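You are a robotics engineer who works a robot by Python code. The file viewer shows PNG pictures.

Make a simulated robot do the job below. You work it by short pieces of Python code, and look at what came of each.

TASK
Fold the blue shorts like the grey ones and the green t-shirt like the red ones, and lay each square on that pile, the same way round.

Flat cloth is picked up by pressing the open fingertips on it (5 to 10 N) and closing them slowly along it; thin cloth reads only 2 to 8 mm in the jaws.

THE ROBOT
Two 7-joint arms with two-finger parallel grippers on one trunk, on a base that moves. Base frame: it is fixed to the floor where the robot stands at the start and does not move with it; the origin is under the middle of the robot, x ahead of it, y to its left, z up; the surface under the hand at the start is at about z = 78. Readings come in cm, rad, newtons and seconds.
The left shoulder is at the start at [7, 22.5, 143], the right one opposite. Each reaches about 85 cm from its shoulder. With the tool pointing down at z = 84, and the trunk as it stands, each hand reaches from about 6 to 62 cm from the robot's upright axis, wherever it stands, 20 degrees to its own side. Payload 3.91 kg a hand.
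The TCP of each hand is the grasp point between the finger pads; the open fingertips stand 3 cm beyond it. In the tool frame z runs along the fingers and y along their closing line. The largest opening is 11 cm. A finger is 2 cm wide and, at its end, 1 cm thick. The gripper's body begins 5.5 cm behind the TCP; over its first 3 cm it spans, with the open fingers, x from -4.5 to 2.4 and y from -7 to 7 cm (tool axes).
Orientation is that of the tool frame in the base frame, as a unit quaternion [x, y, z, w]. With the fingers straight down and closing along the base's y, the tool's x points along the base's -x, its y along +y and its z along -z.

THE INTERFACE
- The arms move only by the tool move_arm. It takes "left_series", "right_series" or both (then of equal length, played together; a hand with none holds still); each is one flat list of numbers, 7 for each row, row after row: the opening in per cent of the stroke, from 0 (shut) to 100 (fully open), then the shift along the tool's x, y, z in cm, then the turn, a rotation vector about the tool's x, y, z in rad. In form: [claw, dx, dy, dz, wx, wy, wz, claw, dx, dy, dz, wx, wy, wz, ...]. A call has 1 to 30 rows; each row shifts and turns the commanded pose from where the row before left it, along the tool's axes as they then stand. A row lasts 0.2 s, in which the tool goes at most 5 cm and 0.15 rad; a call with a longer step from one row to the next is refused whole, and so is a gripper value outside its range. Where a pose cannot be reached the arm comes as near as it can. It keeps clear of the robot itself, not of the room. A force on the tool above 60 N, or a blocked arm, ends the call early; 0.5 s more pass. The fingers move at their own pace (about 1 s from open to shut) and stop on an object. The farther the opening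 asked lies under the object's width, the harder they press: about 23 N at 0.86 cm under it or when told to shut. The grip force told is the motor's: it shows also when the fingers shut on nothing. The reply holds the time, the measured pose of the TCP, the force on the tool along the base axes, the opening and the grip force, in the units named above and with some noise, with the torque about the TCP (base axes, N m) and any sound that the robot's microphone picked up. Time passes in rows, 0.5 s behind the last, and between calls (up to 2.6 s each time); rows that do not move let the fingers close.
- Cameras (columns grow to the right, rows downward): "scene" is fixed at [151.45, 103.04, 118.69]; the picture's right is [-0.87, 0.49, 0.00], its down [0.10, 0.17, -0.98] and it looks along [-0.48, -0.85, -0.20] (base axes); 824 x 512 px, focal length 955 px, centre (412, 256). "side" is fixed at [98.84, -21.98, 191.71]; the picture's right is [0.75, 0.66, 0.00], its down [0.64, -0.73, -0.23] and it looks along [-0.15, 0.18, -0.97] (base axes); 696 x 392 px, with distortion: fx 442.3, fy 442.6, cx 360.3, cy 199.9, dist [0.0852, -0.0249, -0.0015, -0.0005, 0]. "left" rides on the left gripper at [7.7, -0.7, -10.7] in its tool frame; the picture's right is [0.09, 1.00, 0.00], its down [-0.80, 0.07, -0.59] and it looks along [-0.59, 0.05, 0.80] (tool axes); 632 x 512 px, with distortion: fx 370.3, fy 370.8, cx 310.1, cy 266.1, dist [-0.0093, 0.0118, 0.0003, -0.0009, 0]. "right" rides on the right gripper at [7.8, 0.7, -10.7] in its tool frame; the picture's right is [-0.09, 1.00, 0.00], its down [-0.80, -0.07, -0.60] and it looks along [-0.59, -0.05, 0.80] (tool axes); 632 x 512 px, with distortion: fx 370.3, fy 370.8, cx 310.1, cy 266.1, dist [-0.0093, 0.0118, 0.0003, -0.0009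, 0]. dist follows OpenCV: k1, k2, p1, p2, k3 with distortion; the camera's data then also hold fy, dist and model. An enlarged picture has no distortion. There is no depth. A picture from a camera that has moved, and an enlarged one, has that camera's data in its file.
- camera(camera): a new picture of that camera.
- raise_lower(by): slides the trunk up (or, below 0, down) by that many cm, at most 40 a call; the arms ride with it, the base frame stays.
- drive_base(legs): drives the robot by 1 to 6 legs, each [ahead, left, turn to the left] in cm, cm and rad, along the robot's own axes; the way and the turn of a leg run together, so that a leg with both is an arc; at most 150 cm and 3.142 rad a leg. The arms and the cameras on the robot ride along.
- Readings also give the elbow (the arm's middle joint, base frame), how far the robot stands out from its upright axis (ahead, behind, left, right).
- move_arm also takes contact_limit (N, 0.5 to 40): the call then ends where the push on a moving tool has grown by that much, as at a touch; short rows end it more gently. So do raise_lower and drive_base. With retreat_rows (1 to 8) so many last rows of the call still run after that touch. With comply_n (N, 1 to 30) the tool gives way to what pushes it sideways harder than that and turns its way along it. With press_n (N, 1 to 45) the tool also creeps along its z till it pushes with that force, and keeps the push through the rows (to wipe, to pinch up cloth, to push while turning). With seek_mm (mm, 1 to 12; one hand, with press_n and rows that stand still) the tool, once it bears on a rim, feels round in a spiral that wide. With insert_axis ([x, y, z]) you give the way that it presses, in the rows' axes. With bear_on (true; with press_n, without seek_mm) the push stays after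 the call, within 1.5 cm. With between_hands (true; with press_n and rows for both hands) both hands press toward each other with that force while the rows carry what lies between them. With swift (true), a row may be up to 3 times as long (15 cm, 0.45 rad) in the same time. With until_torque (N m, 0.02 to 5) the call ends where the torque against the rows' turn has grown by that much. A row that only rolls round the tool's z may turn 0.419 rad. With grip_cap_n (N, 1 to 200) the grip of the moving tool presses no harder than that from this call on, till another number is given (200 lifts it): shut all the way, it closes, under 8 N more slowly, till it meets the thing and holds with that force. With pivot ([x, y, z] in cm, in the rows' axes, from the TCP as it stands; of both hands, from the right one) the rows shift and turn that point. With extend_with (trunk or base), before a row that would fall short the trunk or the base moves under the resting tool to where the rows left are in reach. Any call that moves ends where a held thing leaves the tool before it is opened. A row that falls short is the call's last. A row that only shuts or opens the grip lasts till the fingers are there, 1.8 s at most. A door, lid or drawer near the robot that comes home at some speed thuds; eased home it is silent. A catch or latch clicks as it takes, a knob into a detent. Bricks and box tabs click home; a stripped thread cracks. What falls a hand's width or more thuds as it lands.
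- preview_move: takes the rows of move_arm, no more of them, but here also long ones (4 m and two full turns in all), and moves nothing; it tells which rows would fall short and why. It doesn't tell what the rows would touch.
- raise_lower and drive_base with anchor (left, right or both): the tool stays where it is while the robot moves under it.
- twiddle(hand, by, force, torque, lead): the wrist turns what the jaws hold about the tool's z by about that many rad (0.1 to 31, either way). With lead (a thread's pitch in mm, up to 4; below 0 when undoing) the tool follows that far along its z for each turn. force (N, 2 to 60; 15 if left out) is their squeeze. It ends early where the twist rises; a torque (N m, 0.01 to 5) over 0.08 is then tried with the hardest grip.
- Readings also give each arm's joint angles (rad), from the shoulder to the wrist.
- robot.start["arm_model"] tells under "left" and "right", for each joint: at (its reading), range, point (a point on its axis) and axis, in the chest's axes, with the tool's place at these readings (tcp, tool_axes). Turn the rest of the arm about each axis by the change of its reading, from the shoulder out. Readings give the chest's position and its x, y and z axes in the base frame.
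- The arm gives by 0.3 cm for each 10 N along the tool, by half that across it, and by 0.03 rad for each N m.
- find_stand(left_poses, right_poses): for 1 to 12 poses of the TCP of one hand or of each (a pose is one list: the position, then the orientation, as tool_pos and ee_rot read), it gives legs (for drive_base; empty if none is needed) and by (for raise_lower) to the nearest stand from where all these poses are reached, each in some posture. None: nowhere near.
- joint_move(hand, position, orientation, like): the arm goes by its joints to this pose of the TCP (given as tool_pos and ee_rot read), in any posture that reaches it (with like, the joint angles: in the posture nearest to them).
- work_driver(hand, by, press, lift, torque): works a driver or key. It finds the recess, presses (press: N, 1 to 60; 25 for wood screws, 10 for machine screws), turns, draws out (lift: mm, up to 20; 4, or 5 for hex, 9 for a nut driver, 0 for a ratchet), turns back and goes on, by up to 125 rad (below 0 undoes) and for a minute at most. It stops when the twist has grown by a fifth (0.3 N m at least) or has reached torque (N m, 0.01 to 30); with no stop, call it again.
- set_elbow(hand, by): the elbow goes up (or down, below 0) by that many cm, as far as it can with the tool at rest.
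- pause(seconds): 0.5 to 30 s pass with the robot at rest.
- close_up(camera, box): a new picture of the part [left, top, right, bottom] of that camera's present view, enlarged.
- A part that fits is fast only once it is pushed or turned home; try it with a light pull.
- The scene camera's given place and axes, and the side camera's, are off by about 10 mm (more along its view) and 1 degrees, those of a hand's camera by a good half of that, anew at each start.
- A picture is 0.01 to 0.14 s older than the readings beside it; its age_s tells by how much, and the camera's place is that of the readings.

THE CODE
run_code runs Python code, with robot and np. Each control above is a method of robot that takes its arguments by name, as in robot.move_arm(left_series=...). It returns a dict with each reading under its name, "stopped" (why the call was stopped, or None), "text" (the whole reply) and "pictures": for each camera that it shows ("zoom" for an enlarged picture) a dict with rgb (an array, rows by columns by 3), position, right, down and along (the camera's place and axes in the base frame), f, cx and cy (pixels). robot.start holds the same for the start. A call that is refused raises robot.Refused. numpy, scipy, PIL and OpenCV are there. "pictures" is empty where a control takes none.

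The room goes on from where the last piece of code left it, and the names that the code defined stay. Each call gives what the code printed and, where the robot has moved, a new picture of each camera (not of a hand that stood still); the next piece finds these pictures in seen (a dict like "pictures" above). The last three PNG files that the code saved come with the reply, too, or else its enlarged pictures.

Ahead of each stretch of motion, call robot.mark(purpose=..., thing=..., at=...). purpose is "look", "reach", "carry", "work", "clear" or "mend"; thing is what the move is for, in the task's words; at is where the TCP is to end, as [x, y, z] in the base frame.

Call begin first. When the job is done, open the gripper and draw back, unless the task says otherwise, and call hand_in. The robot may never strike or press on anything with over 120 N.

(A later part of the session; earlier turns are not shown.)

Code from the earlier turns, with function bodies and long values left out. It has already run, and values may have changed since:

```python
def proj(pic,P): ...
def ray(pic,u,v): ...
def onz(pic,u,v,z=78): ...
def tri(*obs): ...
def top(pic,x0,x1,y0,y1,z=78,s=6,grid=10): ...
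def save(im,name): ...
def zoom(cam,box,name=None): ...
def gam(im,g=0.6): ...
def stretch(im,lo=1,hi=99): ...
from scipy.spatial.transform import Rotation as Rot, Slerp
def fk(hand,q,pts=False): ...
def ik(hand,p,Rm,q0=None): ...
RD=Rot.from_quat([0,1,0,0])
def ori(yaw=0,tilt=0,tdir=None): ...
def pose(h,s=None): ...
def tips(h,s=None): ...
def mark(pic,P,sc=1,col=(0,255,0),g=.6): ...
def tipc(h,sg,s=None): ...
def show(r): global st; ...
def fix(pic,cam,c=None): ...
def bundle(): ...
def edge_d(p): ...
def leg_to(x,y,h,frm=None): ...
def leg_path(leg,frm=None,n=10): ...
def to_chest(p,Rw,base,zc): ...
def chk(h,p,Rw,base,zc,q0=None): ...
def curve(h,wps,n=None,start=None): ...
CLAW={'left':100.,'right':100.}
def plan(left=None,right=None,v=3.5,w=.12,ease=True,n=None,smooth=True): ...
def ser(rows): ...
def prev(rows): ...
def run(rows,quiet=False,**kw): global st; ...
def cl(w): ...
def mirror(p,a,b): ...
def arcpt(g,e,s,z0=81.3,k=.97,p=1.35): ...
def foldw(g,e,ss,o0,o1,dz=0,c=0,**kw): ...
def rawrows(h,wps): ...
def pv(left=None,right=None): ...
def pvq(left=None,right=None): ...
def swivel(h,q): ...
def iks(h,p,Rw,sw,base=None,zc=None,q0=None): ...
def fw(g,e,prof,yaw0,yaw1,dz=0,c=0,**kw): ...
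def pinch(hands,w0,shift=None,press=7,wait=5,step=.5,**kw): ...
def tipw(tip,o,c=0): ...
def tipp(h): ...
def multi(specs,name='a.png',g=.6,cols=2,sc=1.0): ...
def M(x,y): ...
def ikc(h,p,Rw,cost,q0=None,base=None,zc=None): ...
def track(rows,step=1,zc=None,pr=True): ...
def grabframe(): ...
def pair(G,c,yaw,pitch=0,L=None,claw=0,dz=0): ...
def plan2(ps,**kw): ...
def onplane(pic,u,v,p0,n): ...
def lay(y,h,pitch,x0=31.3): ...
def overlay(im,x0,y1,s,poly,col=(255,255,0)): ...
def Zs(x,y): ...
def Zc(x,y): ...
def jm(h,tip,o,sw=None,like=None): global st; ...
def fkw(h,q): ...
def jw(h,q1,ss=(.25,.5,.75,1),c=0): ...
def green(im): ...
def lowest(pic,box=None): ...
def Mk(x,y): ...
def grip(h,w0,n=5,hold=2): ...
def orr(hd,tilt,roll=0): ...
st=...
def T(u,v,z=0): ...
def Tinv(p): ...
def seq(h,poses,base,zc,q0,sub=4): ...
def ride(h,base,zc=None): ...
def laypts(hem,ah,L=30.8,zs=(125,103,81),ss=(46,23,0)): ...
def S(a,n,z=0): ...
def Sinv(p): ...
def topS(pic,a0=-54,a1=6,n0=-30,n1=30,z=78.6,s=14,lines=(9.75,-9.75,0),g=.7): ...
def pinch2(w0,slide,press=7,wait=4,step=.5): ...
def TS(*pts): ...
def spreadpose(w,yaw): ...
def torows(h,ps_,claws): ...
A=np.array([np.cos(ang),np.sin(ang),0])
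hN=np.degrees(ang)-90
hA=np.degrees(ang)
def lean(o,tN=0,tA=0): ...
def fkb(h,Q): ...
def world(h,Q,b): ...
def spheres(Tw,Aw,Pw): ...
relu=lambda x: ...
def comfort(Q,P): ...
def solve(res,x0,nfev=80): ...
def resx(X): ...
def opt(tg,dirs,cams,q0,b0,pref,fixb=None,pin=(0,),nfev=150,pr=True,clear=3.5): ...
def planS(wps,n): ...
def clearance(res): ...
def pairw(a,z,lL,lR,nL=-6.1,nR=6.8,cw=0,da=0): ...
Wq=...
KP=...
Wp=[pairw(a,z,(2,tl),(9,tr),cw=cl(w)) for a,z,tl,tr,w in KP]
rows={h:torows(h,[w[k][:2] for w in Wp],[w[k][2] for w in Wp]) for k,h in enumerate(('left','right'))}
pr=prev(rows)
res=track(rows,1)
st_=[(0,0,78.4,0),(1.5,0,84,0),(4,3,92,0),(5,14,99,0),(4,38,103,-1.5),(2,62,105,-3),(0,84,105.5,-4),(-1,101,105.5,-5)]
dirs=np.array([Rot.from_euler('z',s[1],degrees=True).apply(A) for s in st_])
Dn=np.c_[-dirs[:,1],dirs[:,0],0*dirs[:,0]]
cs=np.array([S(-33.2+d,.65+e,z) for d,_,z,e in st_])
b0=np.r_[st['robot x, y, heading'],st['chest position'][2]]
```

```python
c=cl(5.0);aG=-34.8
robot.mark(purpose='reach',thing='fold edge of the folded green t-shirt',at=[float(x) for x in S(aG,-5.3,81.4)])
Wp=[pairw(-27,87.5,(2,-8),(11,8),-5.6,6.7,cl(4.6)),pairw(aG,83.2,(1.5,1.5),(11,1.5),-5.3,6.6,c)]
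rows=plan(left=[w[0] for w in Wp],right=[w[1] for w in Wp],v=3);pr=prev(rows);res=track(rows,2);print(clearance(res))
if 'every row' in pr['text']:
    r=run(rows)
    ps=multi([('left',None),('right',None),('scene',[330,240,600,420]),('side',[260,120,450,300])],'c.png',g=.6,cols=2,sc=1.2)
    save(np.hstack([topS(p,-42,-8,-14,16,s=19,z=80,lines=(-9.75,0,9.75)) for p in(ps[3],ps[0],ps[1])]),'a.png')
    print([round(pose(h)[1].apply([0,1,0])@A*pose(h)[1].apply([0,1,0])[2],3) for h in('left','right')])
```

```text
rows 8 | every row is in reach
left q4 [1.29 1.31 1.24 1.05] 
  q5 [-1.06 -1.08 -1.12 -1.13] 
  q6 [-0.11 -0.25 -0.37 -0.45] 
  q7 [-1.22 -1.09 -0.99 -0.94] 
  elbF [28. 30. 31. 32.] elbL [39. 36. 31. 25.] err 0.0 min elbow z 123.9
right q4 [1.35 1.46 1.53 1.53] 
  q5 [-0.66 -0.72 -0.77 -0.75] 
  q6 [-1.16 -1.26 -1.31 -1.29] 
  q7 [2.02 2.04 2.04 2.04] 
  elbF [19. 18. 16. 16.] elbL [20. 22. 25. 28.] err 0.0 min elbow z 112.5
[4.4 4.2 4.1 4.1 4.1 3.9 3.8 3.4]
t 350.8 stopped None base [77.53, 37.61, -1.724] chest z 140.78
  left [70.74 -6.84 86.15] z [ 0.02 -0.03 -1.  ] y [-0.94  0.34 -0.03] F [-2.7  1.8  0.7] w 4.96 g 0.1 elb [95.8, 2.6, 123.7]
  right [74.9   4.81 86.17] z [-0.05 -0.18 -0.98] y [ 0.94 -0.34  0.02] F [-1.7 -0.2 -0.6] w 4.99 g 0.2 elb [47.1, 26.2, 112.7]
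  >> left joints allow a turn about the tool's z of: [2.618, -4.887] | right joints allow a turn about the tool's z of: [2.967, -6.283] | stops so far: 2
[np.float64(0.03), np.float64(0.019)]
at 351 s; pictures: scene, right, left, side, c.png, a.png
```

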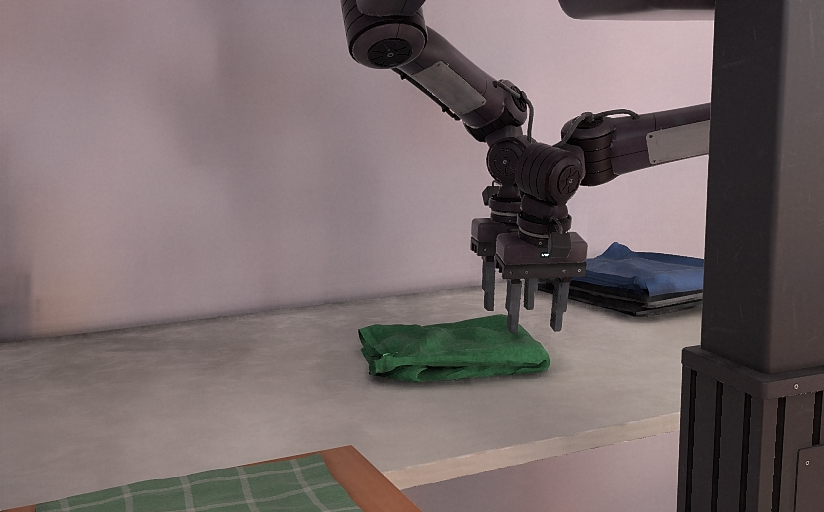

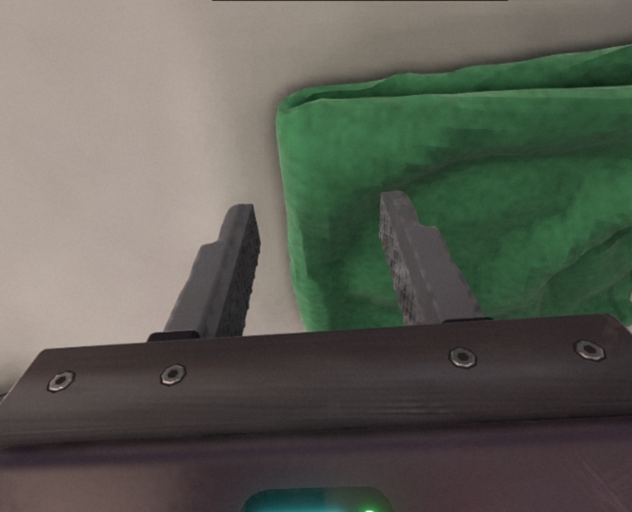

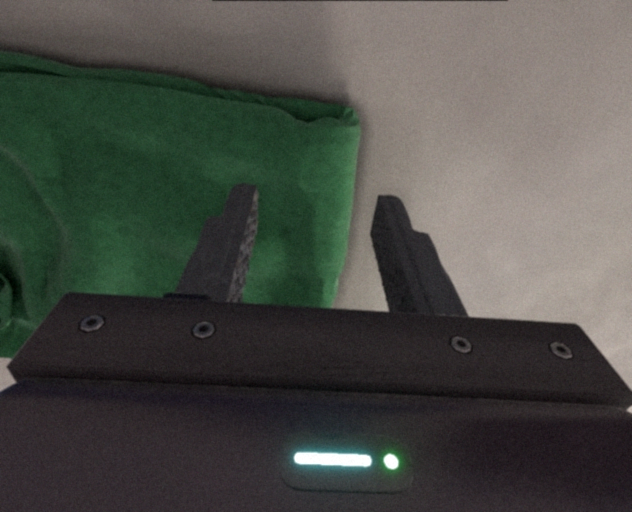

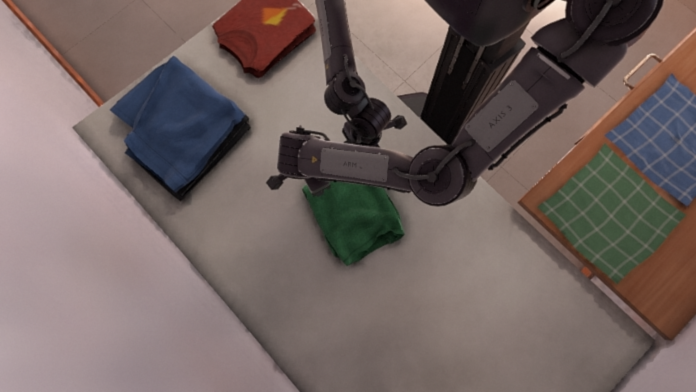

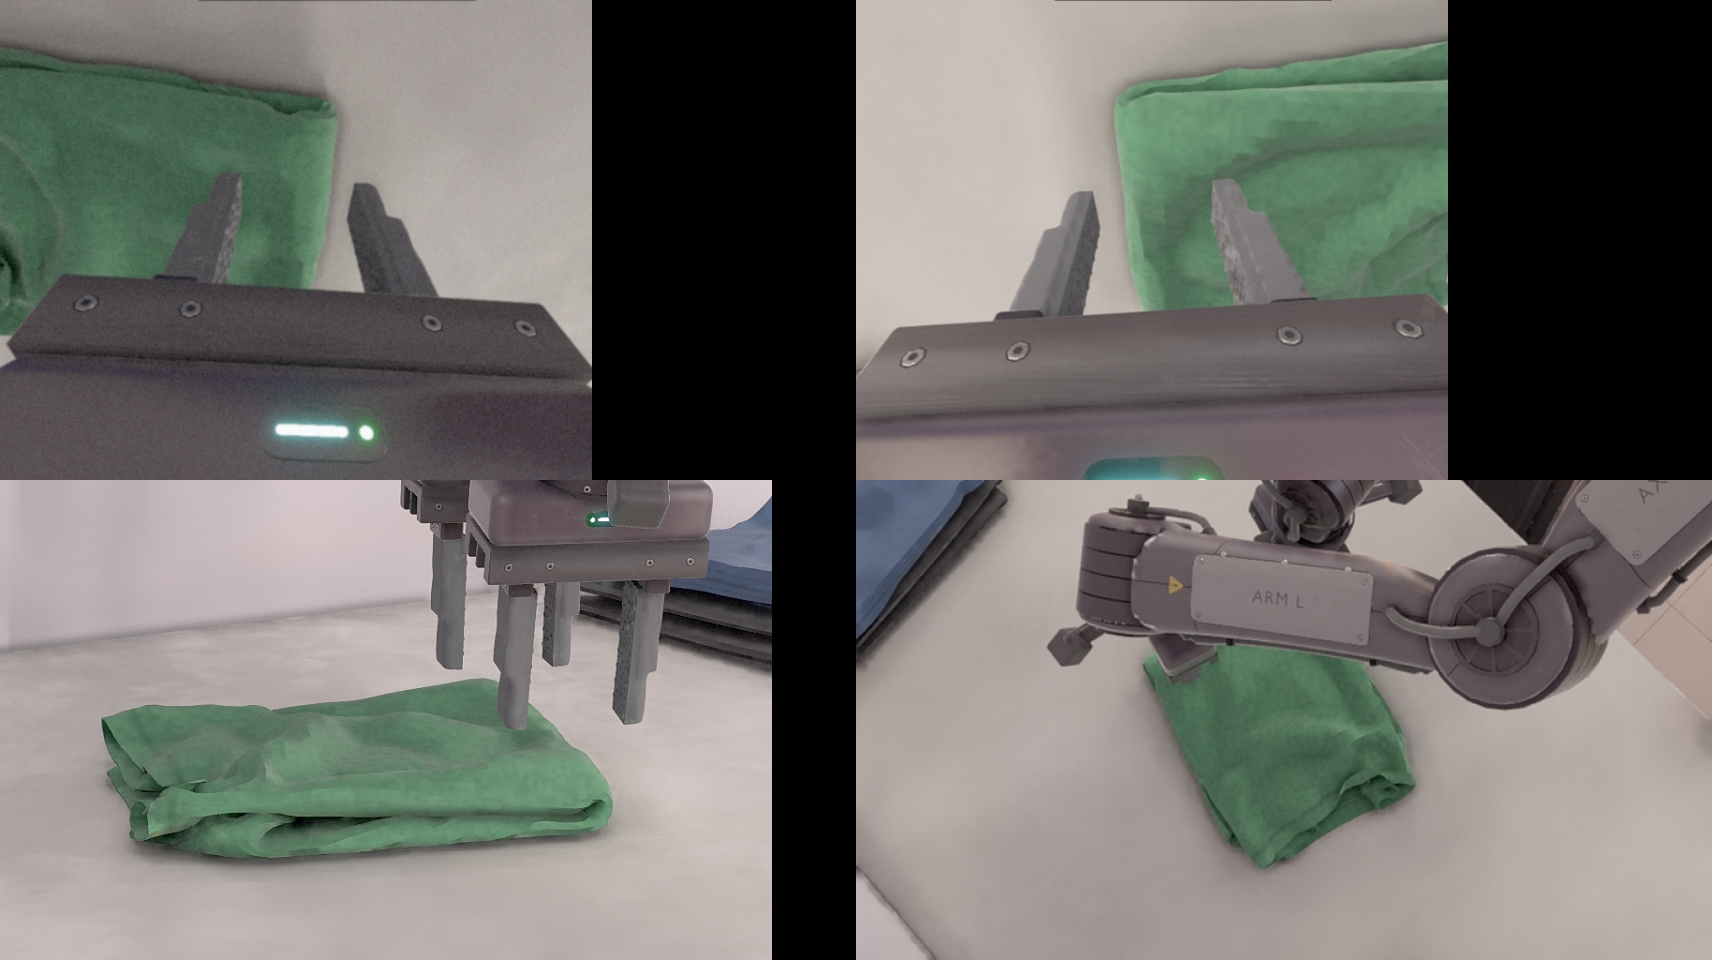

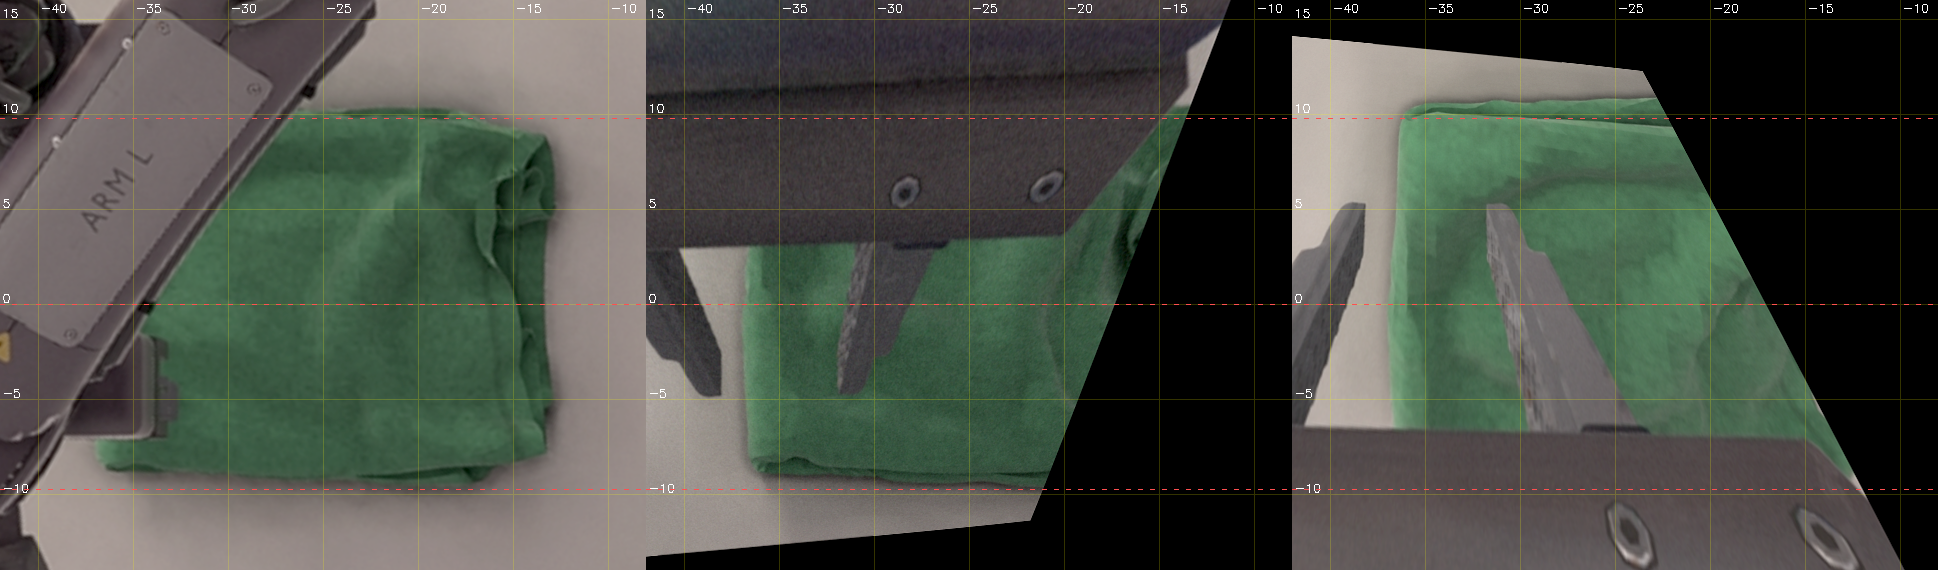

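```python
c=cl(5.3)
Wp=[pairw(-34.8,81.5,(1.5,2.5),(11,2.5),-5.3,6.6,c,da=-.2),pairw(-34.7,79.3,(1.5,2.5),(11,2.5),-5.3,6.7,c,da=-.2)]
rows=plan(left=[w[0] for w in Wp],right=[w[1] for w in Wp],v=1.2,ease=False);pr=prev(rows)
if 'every row' in pr['text']:
    r=run(rows,quiet=True)
    r=pinch2({'left':5.3,'right':5.3},{'left':1.8*A,'right':1.8*A},press=8)
print(st['left_joint angles'],st['right_joint angles'],Sinv(tipp('left')),tipp('left')[2],Sinv(tipp('right')),tipp('right')[2])
ps=multi([('left',[150,60,480,330]),('right',[150,60,480,330]),('scene',[440,290,590,400]),('side',[260,120,450,300])],'c.png',g=.6,cols=2,sc=1.2)
```

```text
rows 4 | every row is in reach
t 356.9 stopped None base [77.53, 37.61, -1.724] chest z 140.79
  left [72.16 -7.42 81.85] z [ 0.02 -0.04 -1.  ] y [-0.94  0.34 -0.04] F [-3.6  1.   8.3] w 0.99 g 21.4 elb [94.9, 3.6, 122.5]
  right [76.82  4.18 81.85] z [-0.02 -0.2  -0.98] y [ 0.94 -0.34  0.05] F [-4.8  0.8  8. ] w 0.87 g 23.3 elb [48.4, 23.9, 113.2]
  >> left joints allow a turn about the tool's z of: [2.618, -4.363] | right joints allow a turn about the tool's z of: [2.618, -6.283] | stops so far: 2
[0.923, 0.066, -1.684, 0.874, -1.009, -0.436, -1.033] [0.363, 0.201, -1.285, 1.361, -0.539, -1.148, 1.983] [-33.31  -5.36] 78.85319762587777 [-32.82   6.64] 78.91080726262291
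at 358 s; pictures: scene, right, left, side, c.png
```

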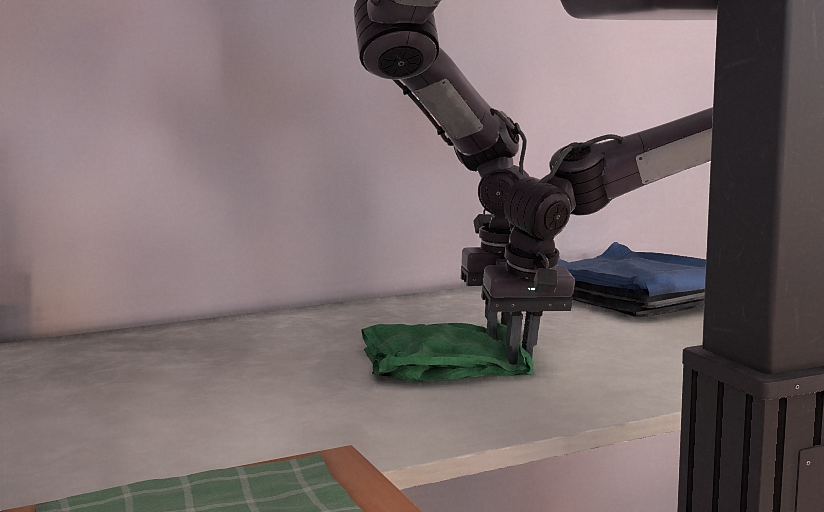

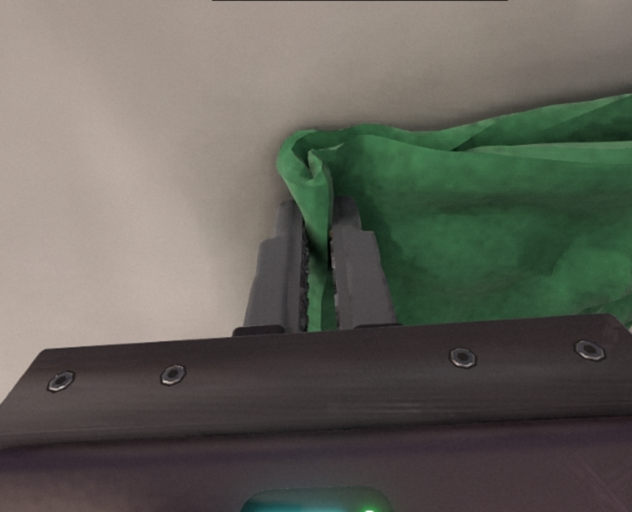

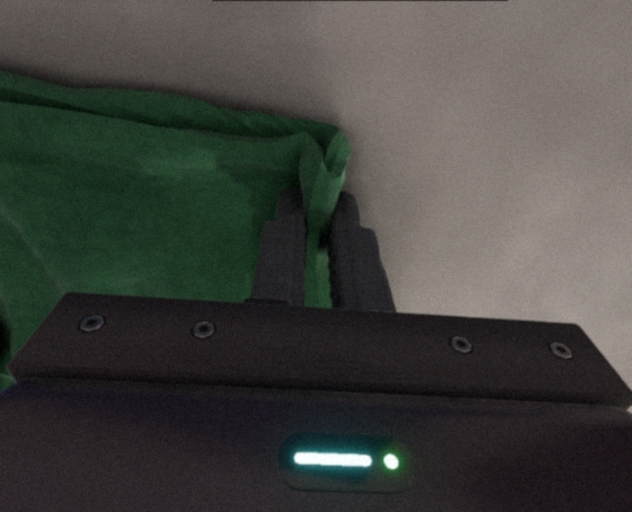

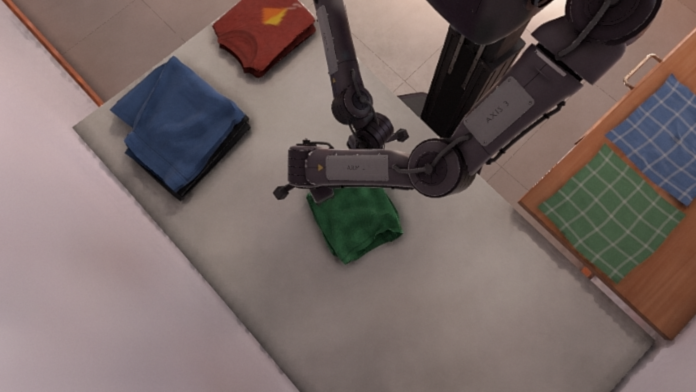

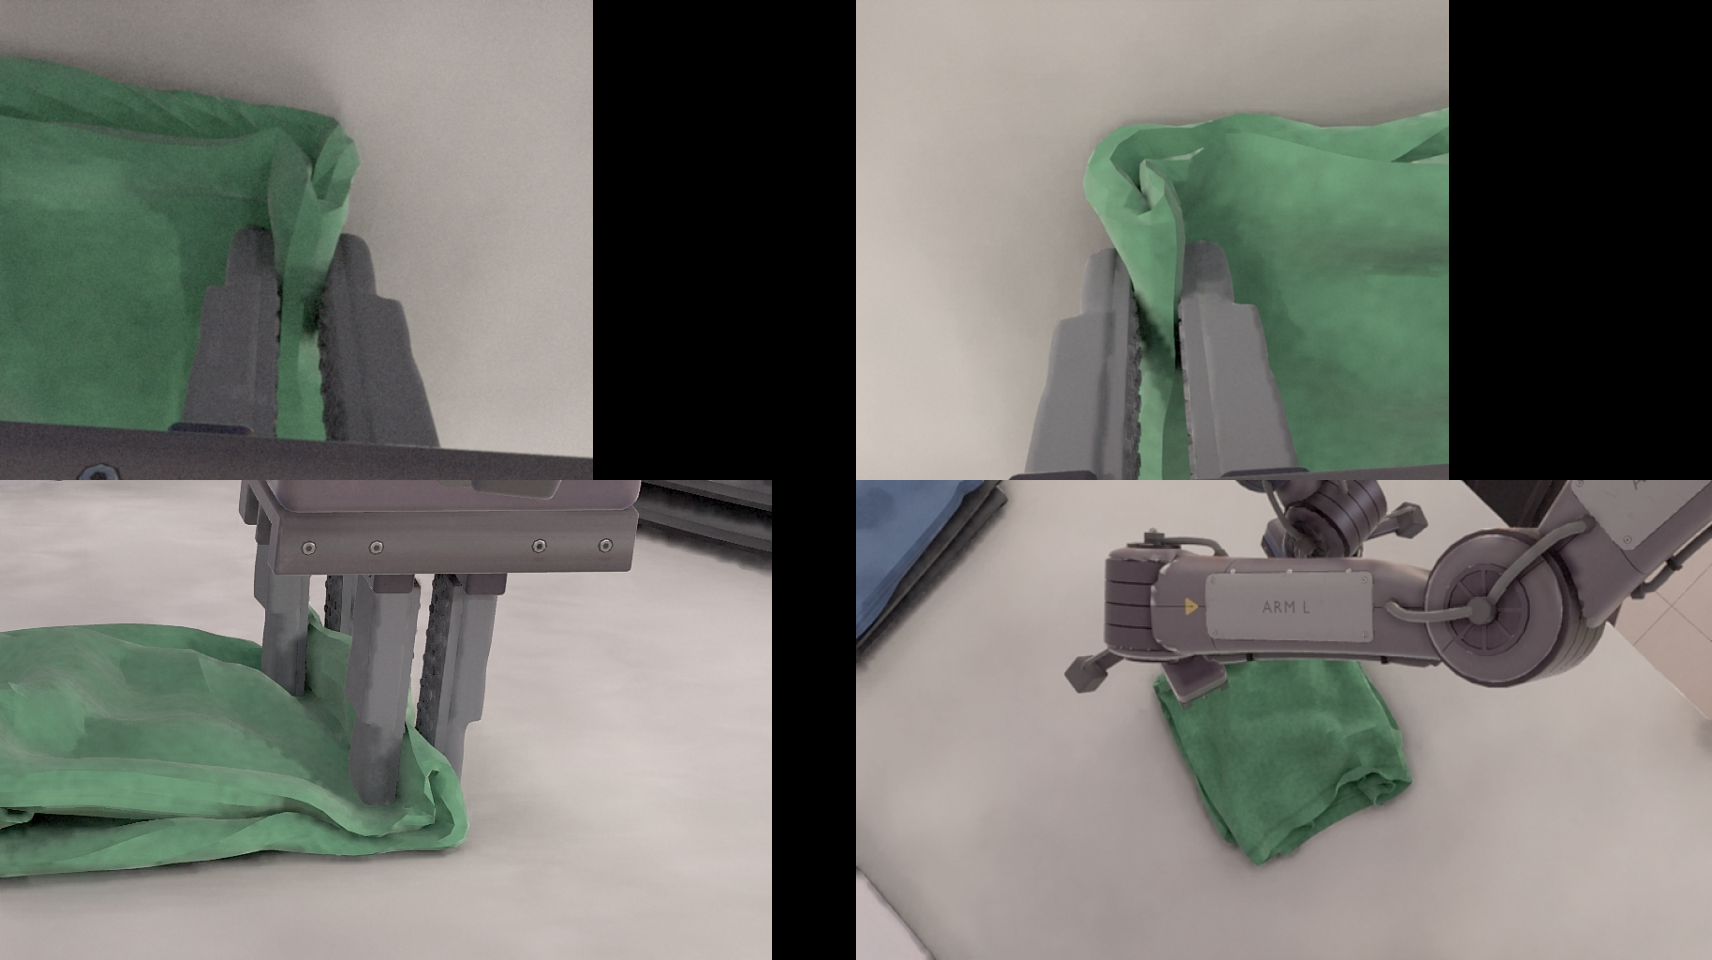

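```python
import inspect
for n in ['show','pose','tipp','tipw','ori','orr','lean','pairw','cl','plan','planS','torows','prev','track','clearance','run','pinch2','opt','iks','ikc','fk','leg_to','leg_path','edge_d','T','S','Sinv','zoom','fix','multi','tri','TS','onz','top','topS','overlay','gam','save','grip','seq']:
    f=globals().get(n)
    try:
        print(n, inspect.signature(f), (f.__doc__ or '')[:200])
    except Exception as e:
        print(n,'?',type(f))
print(type(st))
import dis
print(pose('left'),pose('right'))
```

```text
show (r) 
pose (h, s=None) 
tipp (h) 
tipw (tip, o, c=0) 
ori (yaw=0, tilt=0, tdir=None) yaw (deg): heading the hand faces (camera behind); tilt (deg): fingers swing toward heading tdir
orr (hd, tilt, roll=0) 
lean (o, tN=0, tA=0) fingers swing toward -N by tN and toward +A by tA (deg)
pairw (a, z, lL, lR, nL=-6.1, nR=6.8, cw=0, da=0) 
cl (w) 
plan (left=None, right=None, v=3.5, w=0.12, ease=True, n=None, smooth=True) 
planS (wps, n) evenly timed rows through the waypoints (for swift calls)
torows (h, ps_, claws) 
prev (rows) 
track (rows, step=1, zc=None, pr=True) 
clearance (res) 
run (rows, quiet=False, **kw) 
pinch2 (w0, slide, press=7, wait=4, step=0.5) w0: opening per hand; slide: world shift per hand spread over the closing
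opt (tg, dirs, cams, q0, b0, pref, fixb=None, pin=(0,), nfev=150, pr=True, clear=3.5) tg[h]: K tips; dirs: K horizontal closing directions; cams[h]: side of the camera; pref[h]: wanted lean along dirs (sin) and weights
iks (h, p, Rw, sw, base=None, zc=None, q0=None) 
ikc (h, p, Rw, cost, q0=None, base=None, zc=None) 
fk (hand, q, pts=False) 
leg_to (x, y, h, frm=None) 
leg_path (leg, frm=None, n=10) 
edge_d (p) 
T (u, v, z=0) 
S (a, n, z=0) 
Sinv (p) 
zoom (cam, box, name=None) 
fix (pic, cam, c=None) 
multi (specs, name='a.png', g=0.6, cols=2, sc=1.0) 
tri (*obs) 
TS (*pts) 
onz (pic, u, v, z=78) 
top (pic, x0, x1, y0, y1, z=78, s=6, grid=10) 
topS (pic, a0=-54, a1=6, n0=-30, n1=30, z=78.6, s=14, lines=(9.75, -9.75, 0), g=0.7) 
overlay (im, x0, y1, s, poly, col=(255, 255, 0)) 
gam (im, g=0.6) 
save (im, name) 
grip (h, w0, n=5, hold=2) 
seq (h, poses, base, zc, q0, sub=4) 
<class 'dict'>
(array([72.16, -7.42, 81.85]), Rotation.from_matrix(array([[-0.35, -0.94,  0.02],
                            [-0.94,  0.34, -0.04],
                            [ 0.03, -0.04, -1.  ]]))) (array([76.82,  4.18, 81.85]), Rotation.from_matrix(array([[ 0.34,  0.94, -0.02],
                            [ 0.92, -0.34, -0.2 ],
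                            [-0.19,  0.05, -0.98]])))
at 358 s; pictures: none, as the robot has not moved
```

```python
import os
import io,contextlib
def short(f):
    out=[]
    for i in dis.get_instructions(f):
        if i.opname in('RESUME','CACHE','PUSH_NULL','PRECALL','COPY_FREE_VARS','MAKE_CELL','NOT_TAKEN','POP_TOP'): continue
        if i.opname.startswith('LOAD') or i.opname.startswith('STORE'):
            out.append(('=' if i.opname.startswith('STORE') else '')+str(i.argrepr).replace(' + NULL|self','').replace(' + NULL','').replace('NULL + ',''))
        elif i.opname=='BINARY_OP': out.append(i.argrepr)
        else: out.append('<'+i.opname.lower().replace('build_','b').replace('pop_jump_','')+'>')
    return ' '.join(out)
for n in ['tipw','pairw','tipp','ori','orr','lean','curve','track','clearance','run','cl']:
    print(n,':',short(globals()[n]),'\n')
print(CLAW, RD.as_quat())
```

```text
tipw : np array tip float <call> o apply <blist> (0, 0, 3) <list_extend> <call> - o, c <btuple> <return_value> 

pairw : tipw S a, da + nL, z <call> lean ori hN 180 + <call> <blist> lL <list_extend> <call_intrinsic_1> <call_function_ex> cw <call> tipw S a, nR z <call> lean ori hN <call> <blist> lR <list_extend> <call_intrinsic_1> <call_function_ex> cw <call> <btuple> <return_value> 

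tipp : pose h <call> <unpack_sequence> =p, R p, R apply <blist> (0, 0, 3) <list_extend> <call> + <return_value> 

ori : tdir <if_not_none> yaw =tdir np radians tdir <call> =a np array np sin a <call> np cos a <call> <unary_negative> 0 <blist> <call> =ax Rot from_rotvec ax np radians tilt <call> * <call> Rot from_euler 'z' yaw True ('degrees',) <call_kw> * RD * <return_value> 

orr : ori hd, tilt <call> Rot from_euler 'z' roll True ('degrees',) <call_kw> * <return_value> 

lean : Rot from_rotvec N <unary_negative> np radians tA <call> * <call> Rot from_rotvec A <unary_negative> np radians tN <call> * <call> * o * <return_value> 

curve : start <if_not_none> pose h <call> <jump_forward> start <unpack_sequence> =p0, R0_ np array p0 <blist> wps <get_iter> w <swap> <blist> <swap> <get_iter> <for_iter> =w np array w 0 <binary_subscr> float <call> <list_append> <jump_backward> <end_for> <swap> =w + <call> =P, R0_ <blist> wps <get_iter> w <swap> <blist> <swap> <get_iter> <for_iter> =w, w 1 <binary_subscr> <list_append> <jump_backward> <end_for> <swap> =w + =Rs np array CLAW h <binary_subscr> <blist> wps <get_iter> w <swap> <blist> <swap> <get_iter> <for_iter> =w, w 2 <binary_subscr> <list_append> <jump_backward> <end_for> <swap> =w + float <call> =C P, Rs C <btuple> <return_value> <swap> <swap> =w <reraise> <swap> <swap> =w <reraise> <swap> <swap> =w <reraise> 

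track : <bmap> =res rows items <call> <get_iter> <extended_arg> <for_iter> <unpack_sequence> =h, x pose h <call> <unpack_sequence> =p, R np array st h '_joint angles' + <binary_subscr> <call> =q <blist> =Q x <get_iter> <for_iter> =row p, R apply row 1 4 <binary_slice> <call> + =p, R Rot from_rotvec row 4 7 <binary_slice> <call> * =R chk h, p R st 'robot x, y, heading' <binary_subscr> zc <if_not_none> st 'chest position' <binary_subscr> 2 <binary_subscr> <jump_forward> zc q <call> <unpack_sequence> =er, q =el fk h, q True <call> 2 <binary_subscr> 3 <binary_subscr> =e, Q append np r_ q, er el 2 <binary_subscr> e 0 <binary_subscr> abs e 1 <binary_subscr> <call> <btuple> <binary_subscr> <call> <jump_backward> <end_for> np array Q <call> <copy> res, h = =A pr <to_bool> <if_true> <extended_arg> <jump_backward> print h 'q4' A None None step <bslice> 3 <btuple> <binary_subscr> '\n  q5' A None None step <bslice> 4 <btuple> <binary_subscr> '\n  q6' A None None step <bslice> 5 <btuple> <binary_subscr> '\n  q7' A None None step <bslice> 6 <btuple> <binary_subscr> '\n  elbF' A None None step <bslice> 9 <btuple> <binary_subscr> round 0 <call> 'elbL' A None None step <bslice> 10 <btuple> <binary_subscr> round 0 <call> 'err' A None None <bslice> 7 <btuple> <binary_subscr> max <call> 'min elbow z' A None None <bslice> 8 <btuple> <binary_subscr> min <call> round 1 <call> <call> <extended_arg> <jump_backward> <end_for> res <return_value> 

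clearance : np r_ st 'robot x, y, heading' <binary_subscr> st 'chest position' <binary_subscr> 2 <binary_subscr> <btuple> <binary_subscr> =b len next iter res values <call> <call> <call> <call> =n <bmap> =sp ('left', 'right') <get_iter> <for_iter> =h h, res <contains_op> <if_false> res, h <binary_subscr> None None <bslice> None 7 <bslice> <btuple> <binary_subscr> <jump_forward> np tile st h '_joint angles' + <binary_subscr> n 1 <btuple> <call> =Q spheres world h, Q np tile b, n 1 <btuple> <call> <call> None 3 <binary_slice> <call_function_ex> sp, h = <jump_backward> <end_for> np linalg norm sp 'left' <binary_subscr> 0 <binary_subscr> None None <bslice> None None <bslice> None <btuple> <binary_subscr> sp 'right' <binary_subscr> 0 <binary_subscr> None None <bslice> None <btuple> <binary_subscr> - -1 ('axis',) <call_kw> sp 'left' <binary_subscr> 1 <binary_subscr> None None <bslice> None <btuple> <binary_subscr> - sp 'right' <binary_subscr> 1 <binary_subscr> None <binary_subscr> - =d, d min (1, 2) <call> round 1 <call> <return_value> 

run : len next iter rows values <call> <call> <call> <call> =N range 0 N 30 <call> <get_iter> <for_iter> =i robot move_arm () <bmap> ser rows items <call> <get_iter> h x <swap> <bmap> <swap> <get_iter> <for_iter> <unpack_sequence> =h, x h, x i, i 30 + <binary_slice> <map_add> <jump_backward> <end_for> <swap> =x =h <call> <dict_merge> kw <dict_merge> <call_function_ex> =r, r =st rows items <call> <get_iter> <for_iter> <unpack_sequence> =h, x float x, i i 30 + <binary_slice> -1 <binary_subscr> 0 <binary_subscr> <call> CLAW h = <jump_backward> <end_for> r 'stopped' <binary_subscr> <to_bool> <if_true> <jump_backward> <jump_forward> <end_for> quiet <to_bool> <if_false> r 'stopped' <binary_subscr> <to_bool> <if_false> show r <call> r <return_value>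 <swap> <swap> =x =h <reraise> 

cl : w 11 / 100 * <return_value> 

{'left': 0.0, 'right': 0.0} [0. 1. 0. 0.]
at 358 s; pictures: none, as the robot has not moved
```

```python
ps={c:robot.camera(camera=c)['pictures'][c] for c in ['scene','side','left','right']}
from PIL import Image
a=np.concatenate([np.array(Image.fromarray(ps['left']['rgb'])),np.array(Image.fromarray(ps['right']['rgb']))],1)
Image.fromarray(a).save('a.png')
Image.fromarray(ps['side']['rgb']).resize((1392,784)).save('b.png')
Image.fromarray(ps['scene']['rgb']).resize((1236,768)).save('c.png')
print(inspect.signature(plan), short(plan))
```

```text
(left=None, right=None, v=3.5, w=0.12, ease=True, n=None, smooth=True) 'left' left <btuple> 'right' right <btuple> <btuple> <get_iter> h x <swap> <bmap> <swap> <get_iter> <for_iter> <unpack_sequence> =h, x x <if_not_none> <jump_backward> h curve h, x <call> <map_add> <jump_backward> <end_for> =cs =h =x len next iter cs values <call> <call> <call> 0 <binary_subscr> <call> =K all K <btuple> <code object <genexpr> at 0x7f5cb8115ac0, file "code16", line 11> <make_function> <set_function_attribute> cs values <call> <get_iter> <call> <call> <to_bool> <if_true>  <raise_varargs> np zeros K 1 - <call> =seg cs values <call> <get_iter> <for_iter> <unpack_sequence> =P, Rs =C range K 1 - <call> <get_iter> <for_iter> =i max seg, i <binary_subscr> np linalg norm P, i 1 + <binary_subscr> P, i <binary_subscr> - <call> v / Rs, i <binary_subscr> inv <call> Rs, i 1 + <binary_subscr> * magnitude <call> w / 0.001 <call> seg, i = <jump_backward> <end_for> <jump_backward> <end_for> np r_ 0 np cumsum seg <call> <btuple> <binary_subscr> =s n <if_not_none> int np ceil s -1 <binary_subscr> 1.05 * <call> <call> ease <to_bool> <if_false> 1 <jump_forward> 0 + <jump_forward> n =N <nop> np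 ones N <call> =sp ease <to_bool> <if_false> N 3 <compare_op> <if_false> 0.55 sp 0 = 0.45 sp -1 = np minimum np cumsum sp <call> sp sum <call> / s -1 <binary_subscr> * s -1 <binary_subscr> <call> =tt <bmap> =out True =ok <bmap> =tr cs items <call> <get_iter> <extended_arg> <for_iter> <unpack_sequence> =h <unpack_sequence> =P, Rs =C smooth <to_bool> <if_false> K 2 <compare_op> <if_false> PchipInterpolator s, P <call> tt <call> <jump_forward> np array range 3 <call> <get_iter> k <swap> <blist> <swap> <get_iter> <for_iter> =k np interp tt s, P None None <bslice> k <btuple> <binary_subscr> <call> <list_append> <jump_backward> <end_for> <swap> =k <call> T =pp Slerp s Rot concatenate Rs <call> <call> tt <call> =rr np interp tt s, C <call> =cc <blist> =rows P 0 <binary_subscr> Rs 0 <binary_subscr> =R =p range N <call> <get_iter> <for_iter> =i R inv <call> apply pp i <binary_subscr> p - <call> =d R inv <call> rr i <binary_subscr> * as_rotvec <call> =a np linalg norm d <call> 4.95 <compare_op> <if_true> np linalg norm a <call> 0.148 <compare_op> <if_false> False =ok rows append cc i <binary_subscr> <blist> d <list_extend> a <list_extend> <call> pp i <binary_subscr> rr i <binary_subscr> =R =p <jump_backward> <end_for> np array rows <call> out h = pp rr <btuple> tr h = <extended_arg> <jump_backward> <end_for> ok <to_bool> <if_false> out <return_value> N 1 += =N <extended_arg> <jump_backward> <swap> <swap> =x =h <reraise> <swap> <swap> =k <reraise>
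at 358 s; pictures: a.png, b.png, c.png
```

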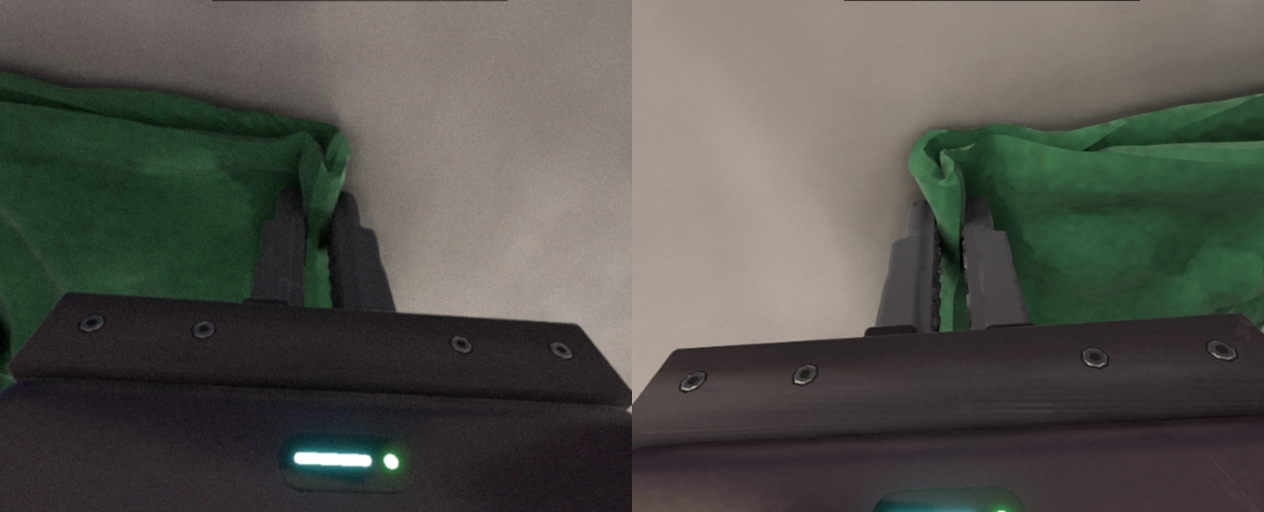

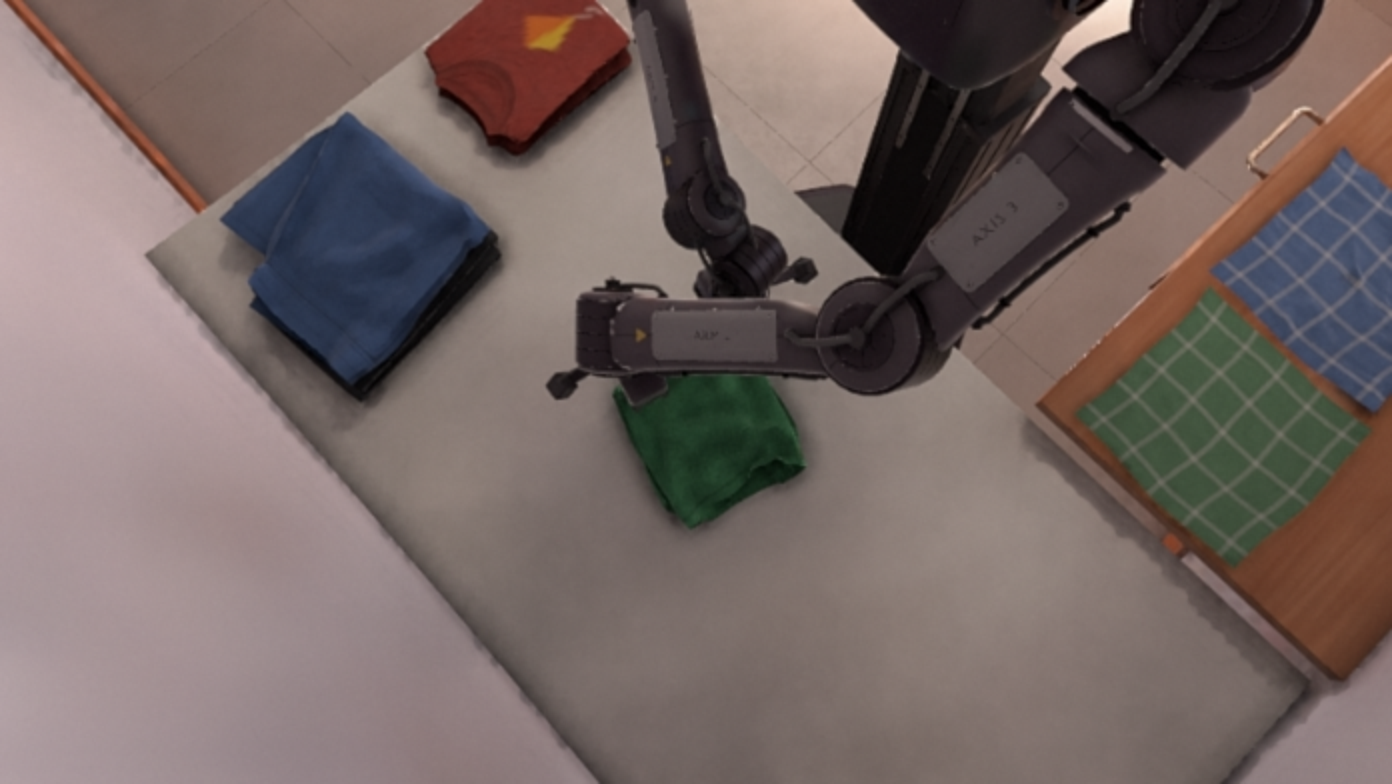

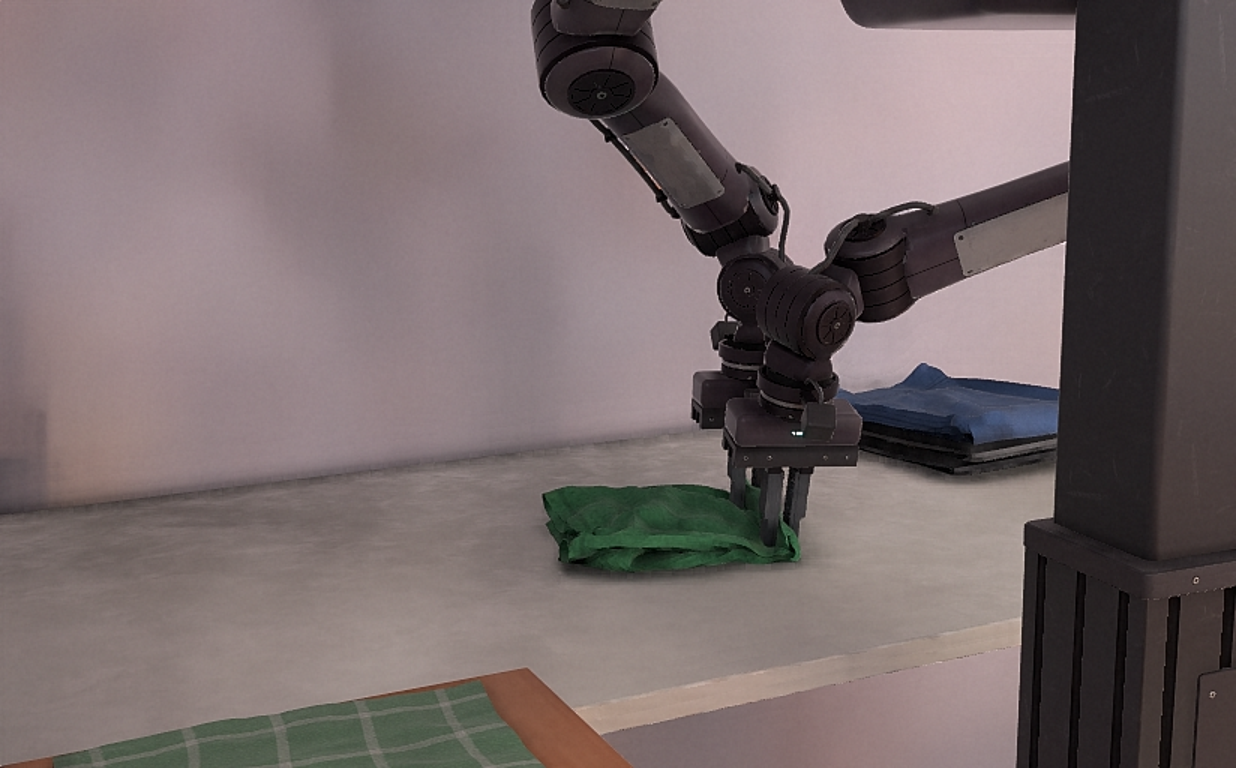

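```python
def pp2(c,z,psi,pL,pR,lL,lR,sp=12.0,cw=0,dz=0):
    """pair of tips about centre c; psi heading of closing direction D; p: fingers toward +D; l: fingers toward -Nn"""
    D=np.array([np.cos(np.radians(psi)),np.sin(np.radians(psi)),0]);Nn=np.array([-D[1],D[0],0])
    c=np.array([c[0],c[1],z],float)
    def o(yaw,p,l): return Rot.from_rotvec(-Nn*np.radians(p))*Rot.from_rotvec(-D*np.radians(l))*ori(yaw)
    return tipw(c-Nn*sp/2+[0,0,dz],o(psi+270,pL,lL),cw), tipw(c+Nn*sp/2-[0,0,dz],o(psi+90,pR,lR),cw)
print(hA,hN,tipp('left'),tipp('right'))
c0=(tipp('left')+tipp('right'))/2
L,R_=pp2(c0,78.87,hA,2.5,2.5,1.5,11)
print(L[0],pose('left')[0],np.degrees((L[1].inv()*pose('left')[1]).magnitude()))
print(R_[0],pose('right')[0],np.degrees((R_[1].inv()*pose('right')[1]).magnitude()))
def mk(W):
    Ls=[];Rs=[]
    for d,yaw,z,e,pL,pR,lL,lR in W:
        l,r=pp2(S(-33.05+d,0.6+e),z,hA+yaw,pL,pR,lL,lR); Ls.append(l);Rs.append(r)
    return Ls,Rs
W=[(1.2,0,84,0,2.5,3,1,11),(3.5,2,92,0,2,6,0,13),(4.5,12,99,0,0,9,0,17),(4,38,103,-1.5,-5,8,0,22),(2,62,105,-3,-12,-2,-2,20),(0,84,105.5,-4,-20,-15,-4,14),(-1,105.8,105.5,-5,-28,-28,-6,8)]
Ls,Rs=mk(W)
rows=plan(left=Ls,right=Rs,v=2.5,w=0.1)
print(len(rows['left']))
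np.set_printoptions(precision=2,suppress=True,linewidth=200)
res=track(rows,3)
print(clearance(res))
for h in res: print(h,res[h][::3,:3].T)
```

```text
-19.8 -109.8 [72.23 -7.54 78.85] [76.76  3.58 78.91]
[72.36 -7.51 81.87] [72.16 -7.42 81.85] 179.63985077635195
[76.6   4.25 81.81] [76.82  4.18 81.85] 179.79605146882076
60
left q4 [0.83 0.84 0.85 0.87 0.89 0.92 0.96 1.   1.04 1.1  1.25 1.38 1.56 1.69 1.73 1.79 1.88 1.97 2.07 2.14] 
  q5 [-1.   -0.99 -0.97 -0.95 -0.93 -0.9  -0.87 -0.83 -0.79 -0.72 -0.67 -0.72 -0.68 -0.62 -0.59 -0.62 -0.63 -0.64 -0.67 -0.79] 
  q6 [-0.41 -0.34 -0.27 -0.21 -0.15 -0.09 -0.04  0.02  0.06  0.12  0.08 -0.    0.1   0.24  0.29  0.24  0.15 -0.01 -0.2  -0.41] 
  q7 [-1.09 -1.32 -1.53 -1.75 -1.97 -2.18 -2.39 -2.6  -2.8  -2.98 -2.98 -2.98 -2.98 -2.98 -2.95 -2.73 -2.5  -2.26 -1.97 -1.6 ] 
  elbF [31. 31. 32. 32. 33. 33. 34. 34. 35. 35. 36. 36. 36. 35. 34. 34. 33. 32. 32. 33.] elbL [22. 21. 21. 21. 20. 20. 20. 19. 19. 18. 17. 16. 17. 21. 26. 29. 32. 34. 34. 32.] err 7.0 min elbow z 122.7
right q4 [1.35 1.37 1.38 1.39 1.4  1.42 1.42 1.43 1.43 1.43 1.42 1.42 1.55 1.82 1.96 2.04 2.08 2.08 2.08 2.06] 
  q5 [-0.53 -0.42 -0.3  -0.18 -0.06  0.07  0.2   0.33  0.51  0.74  0.93  1.06  1.39  1.45  1.45  1.45  1.45  1.45  1.45  1.45] 
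  q6 [-1.15 -1.18 -1.2  -1.22 -1.23 -1.24 -1.24 -1.25 -1.24 -1.2  -1.14 -1.03 -1.14 -1.03 -1.09 -1.21 -1.24 -1.22 -1.17 -1.17] 
  q7 [2.   2.13 2.26 2.39 2.52 2.65 2.78 2.91 2.98 2.98 2.98 2.98 2.75 2.35 2.01 1.64 1.29 0.97 0.67 0.4 ] 
  elbF [18. 16. 14. 13. 12. 10.  9.  8.  7.  6.  4.  3.  4.  1. -0.  1.  1.  2.  3.  5.] elbL [27. 26. 26. 26. 25. 25. 24. 23. 22. 19. 16. 12. 12. 10. 10. 10. 10. 10. 10. 10.] err 4.4 min elbow z 110.8
[ 3.8  3.8  3.5  3.2  2.8  2.3  1.5  0.8  0.1 -0.6 -1.2 -1.7 -2.  -2.2 -2.3 -2.1 -1.8 -1.4 -0.8 -0.2  0.5  1.3  1.5  0.9  0.4  0.1 -0.2 -0.3 -0.3 -0.5 -0.8 -1.5 -2.1 -2.5 -2.  -1.7 -1.7 -1.9 -3.5
 -4.4 -3.9 -2.6 -1.6 -1.2 -0.9 -0.9 -1.1 -1.2 -1.3 -1.5 -1.8 -2.2 -2.6 -3.1 -3.4 -3.8 -4.2 -4.4 -4.6 -4.6]
left [[ 0.93  0.97  1.01  1.05  1.09  1.13  1.18  1.23  1.28  1.35  1.46  1.54  1.75  1.95  2.    2.03  2.05  2.04  2.02  1.98]
 [ 0.04  0.03  0.02  0.   -0.01 -0.02 -0.04 -0.06 -0.07 -0.11 -0.15 -0.2  -0.14 -0.01  0.16  0.27  0.37  0.43  0.45  0.38]
 [-1.7  -1.79 -1.87 -1.96 -2.04 -2.12 -2.21 -2.28 -2.36 -2.47 -2.55 -2.55 -2.55 -2.55 -2.54 -2.5  -2.45 -2.42 -2.38 -2.33]]
right [[ 0.35  0.29  0.23  0.18  0.13  0.09  0.05  0.02 -0.02 -0.08 -0.13 -0.2  -0.13 -0.28 -0.31 -0.29 -0.25 -0.22 -0.19 -0.14]
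 [ 0.2   0.19  0.18  0.17  0.15  0.13  0.1   0.07  0.02 -0.06 -0.17 -0.3  -0.3  -0.38 -0.38 -0.38 -0.38 -0.38 -0.38 -0.38]
 [-1.26 -1.2  -1.16 -1.11 -1.08 -1.05 -1.02 -1.   -0.97 -0.92 -0.84 -0.73 -0.88 -0.84 -0.8  -0.7  -0.62 -0.57 -0.55 -0.51]]
at 358 s; pictures: none, as the robot has not moved
```

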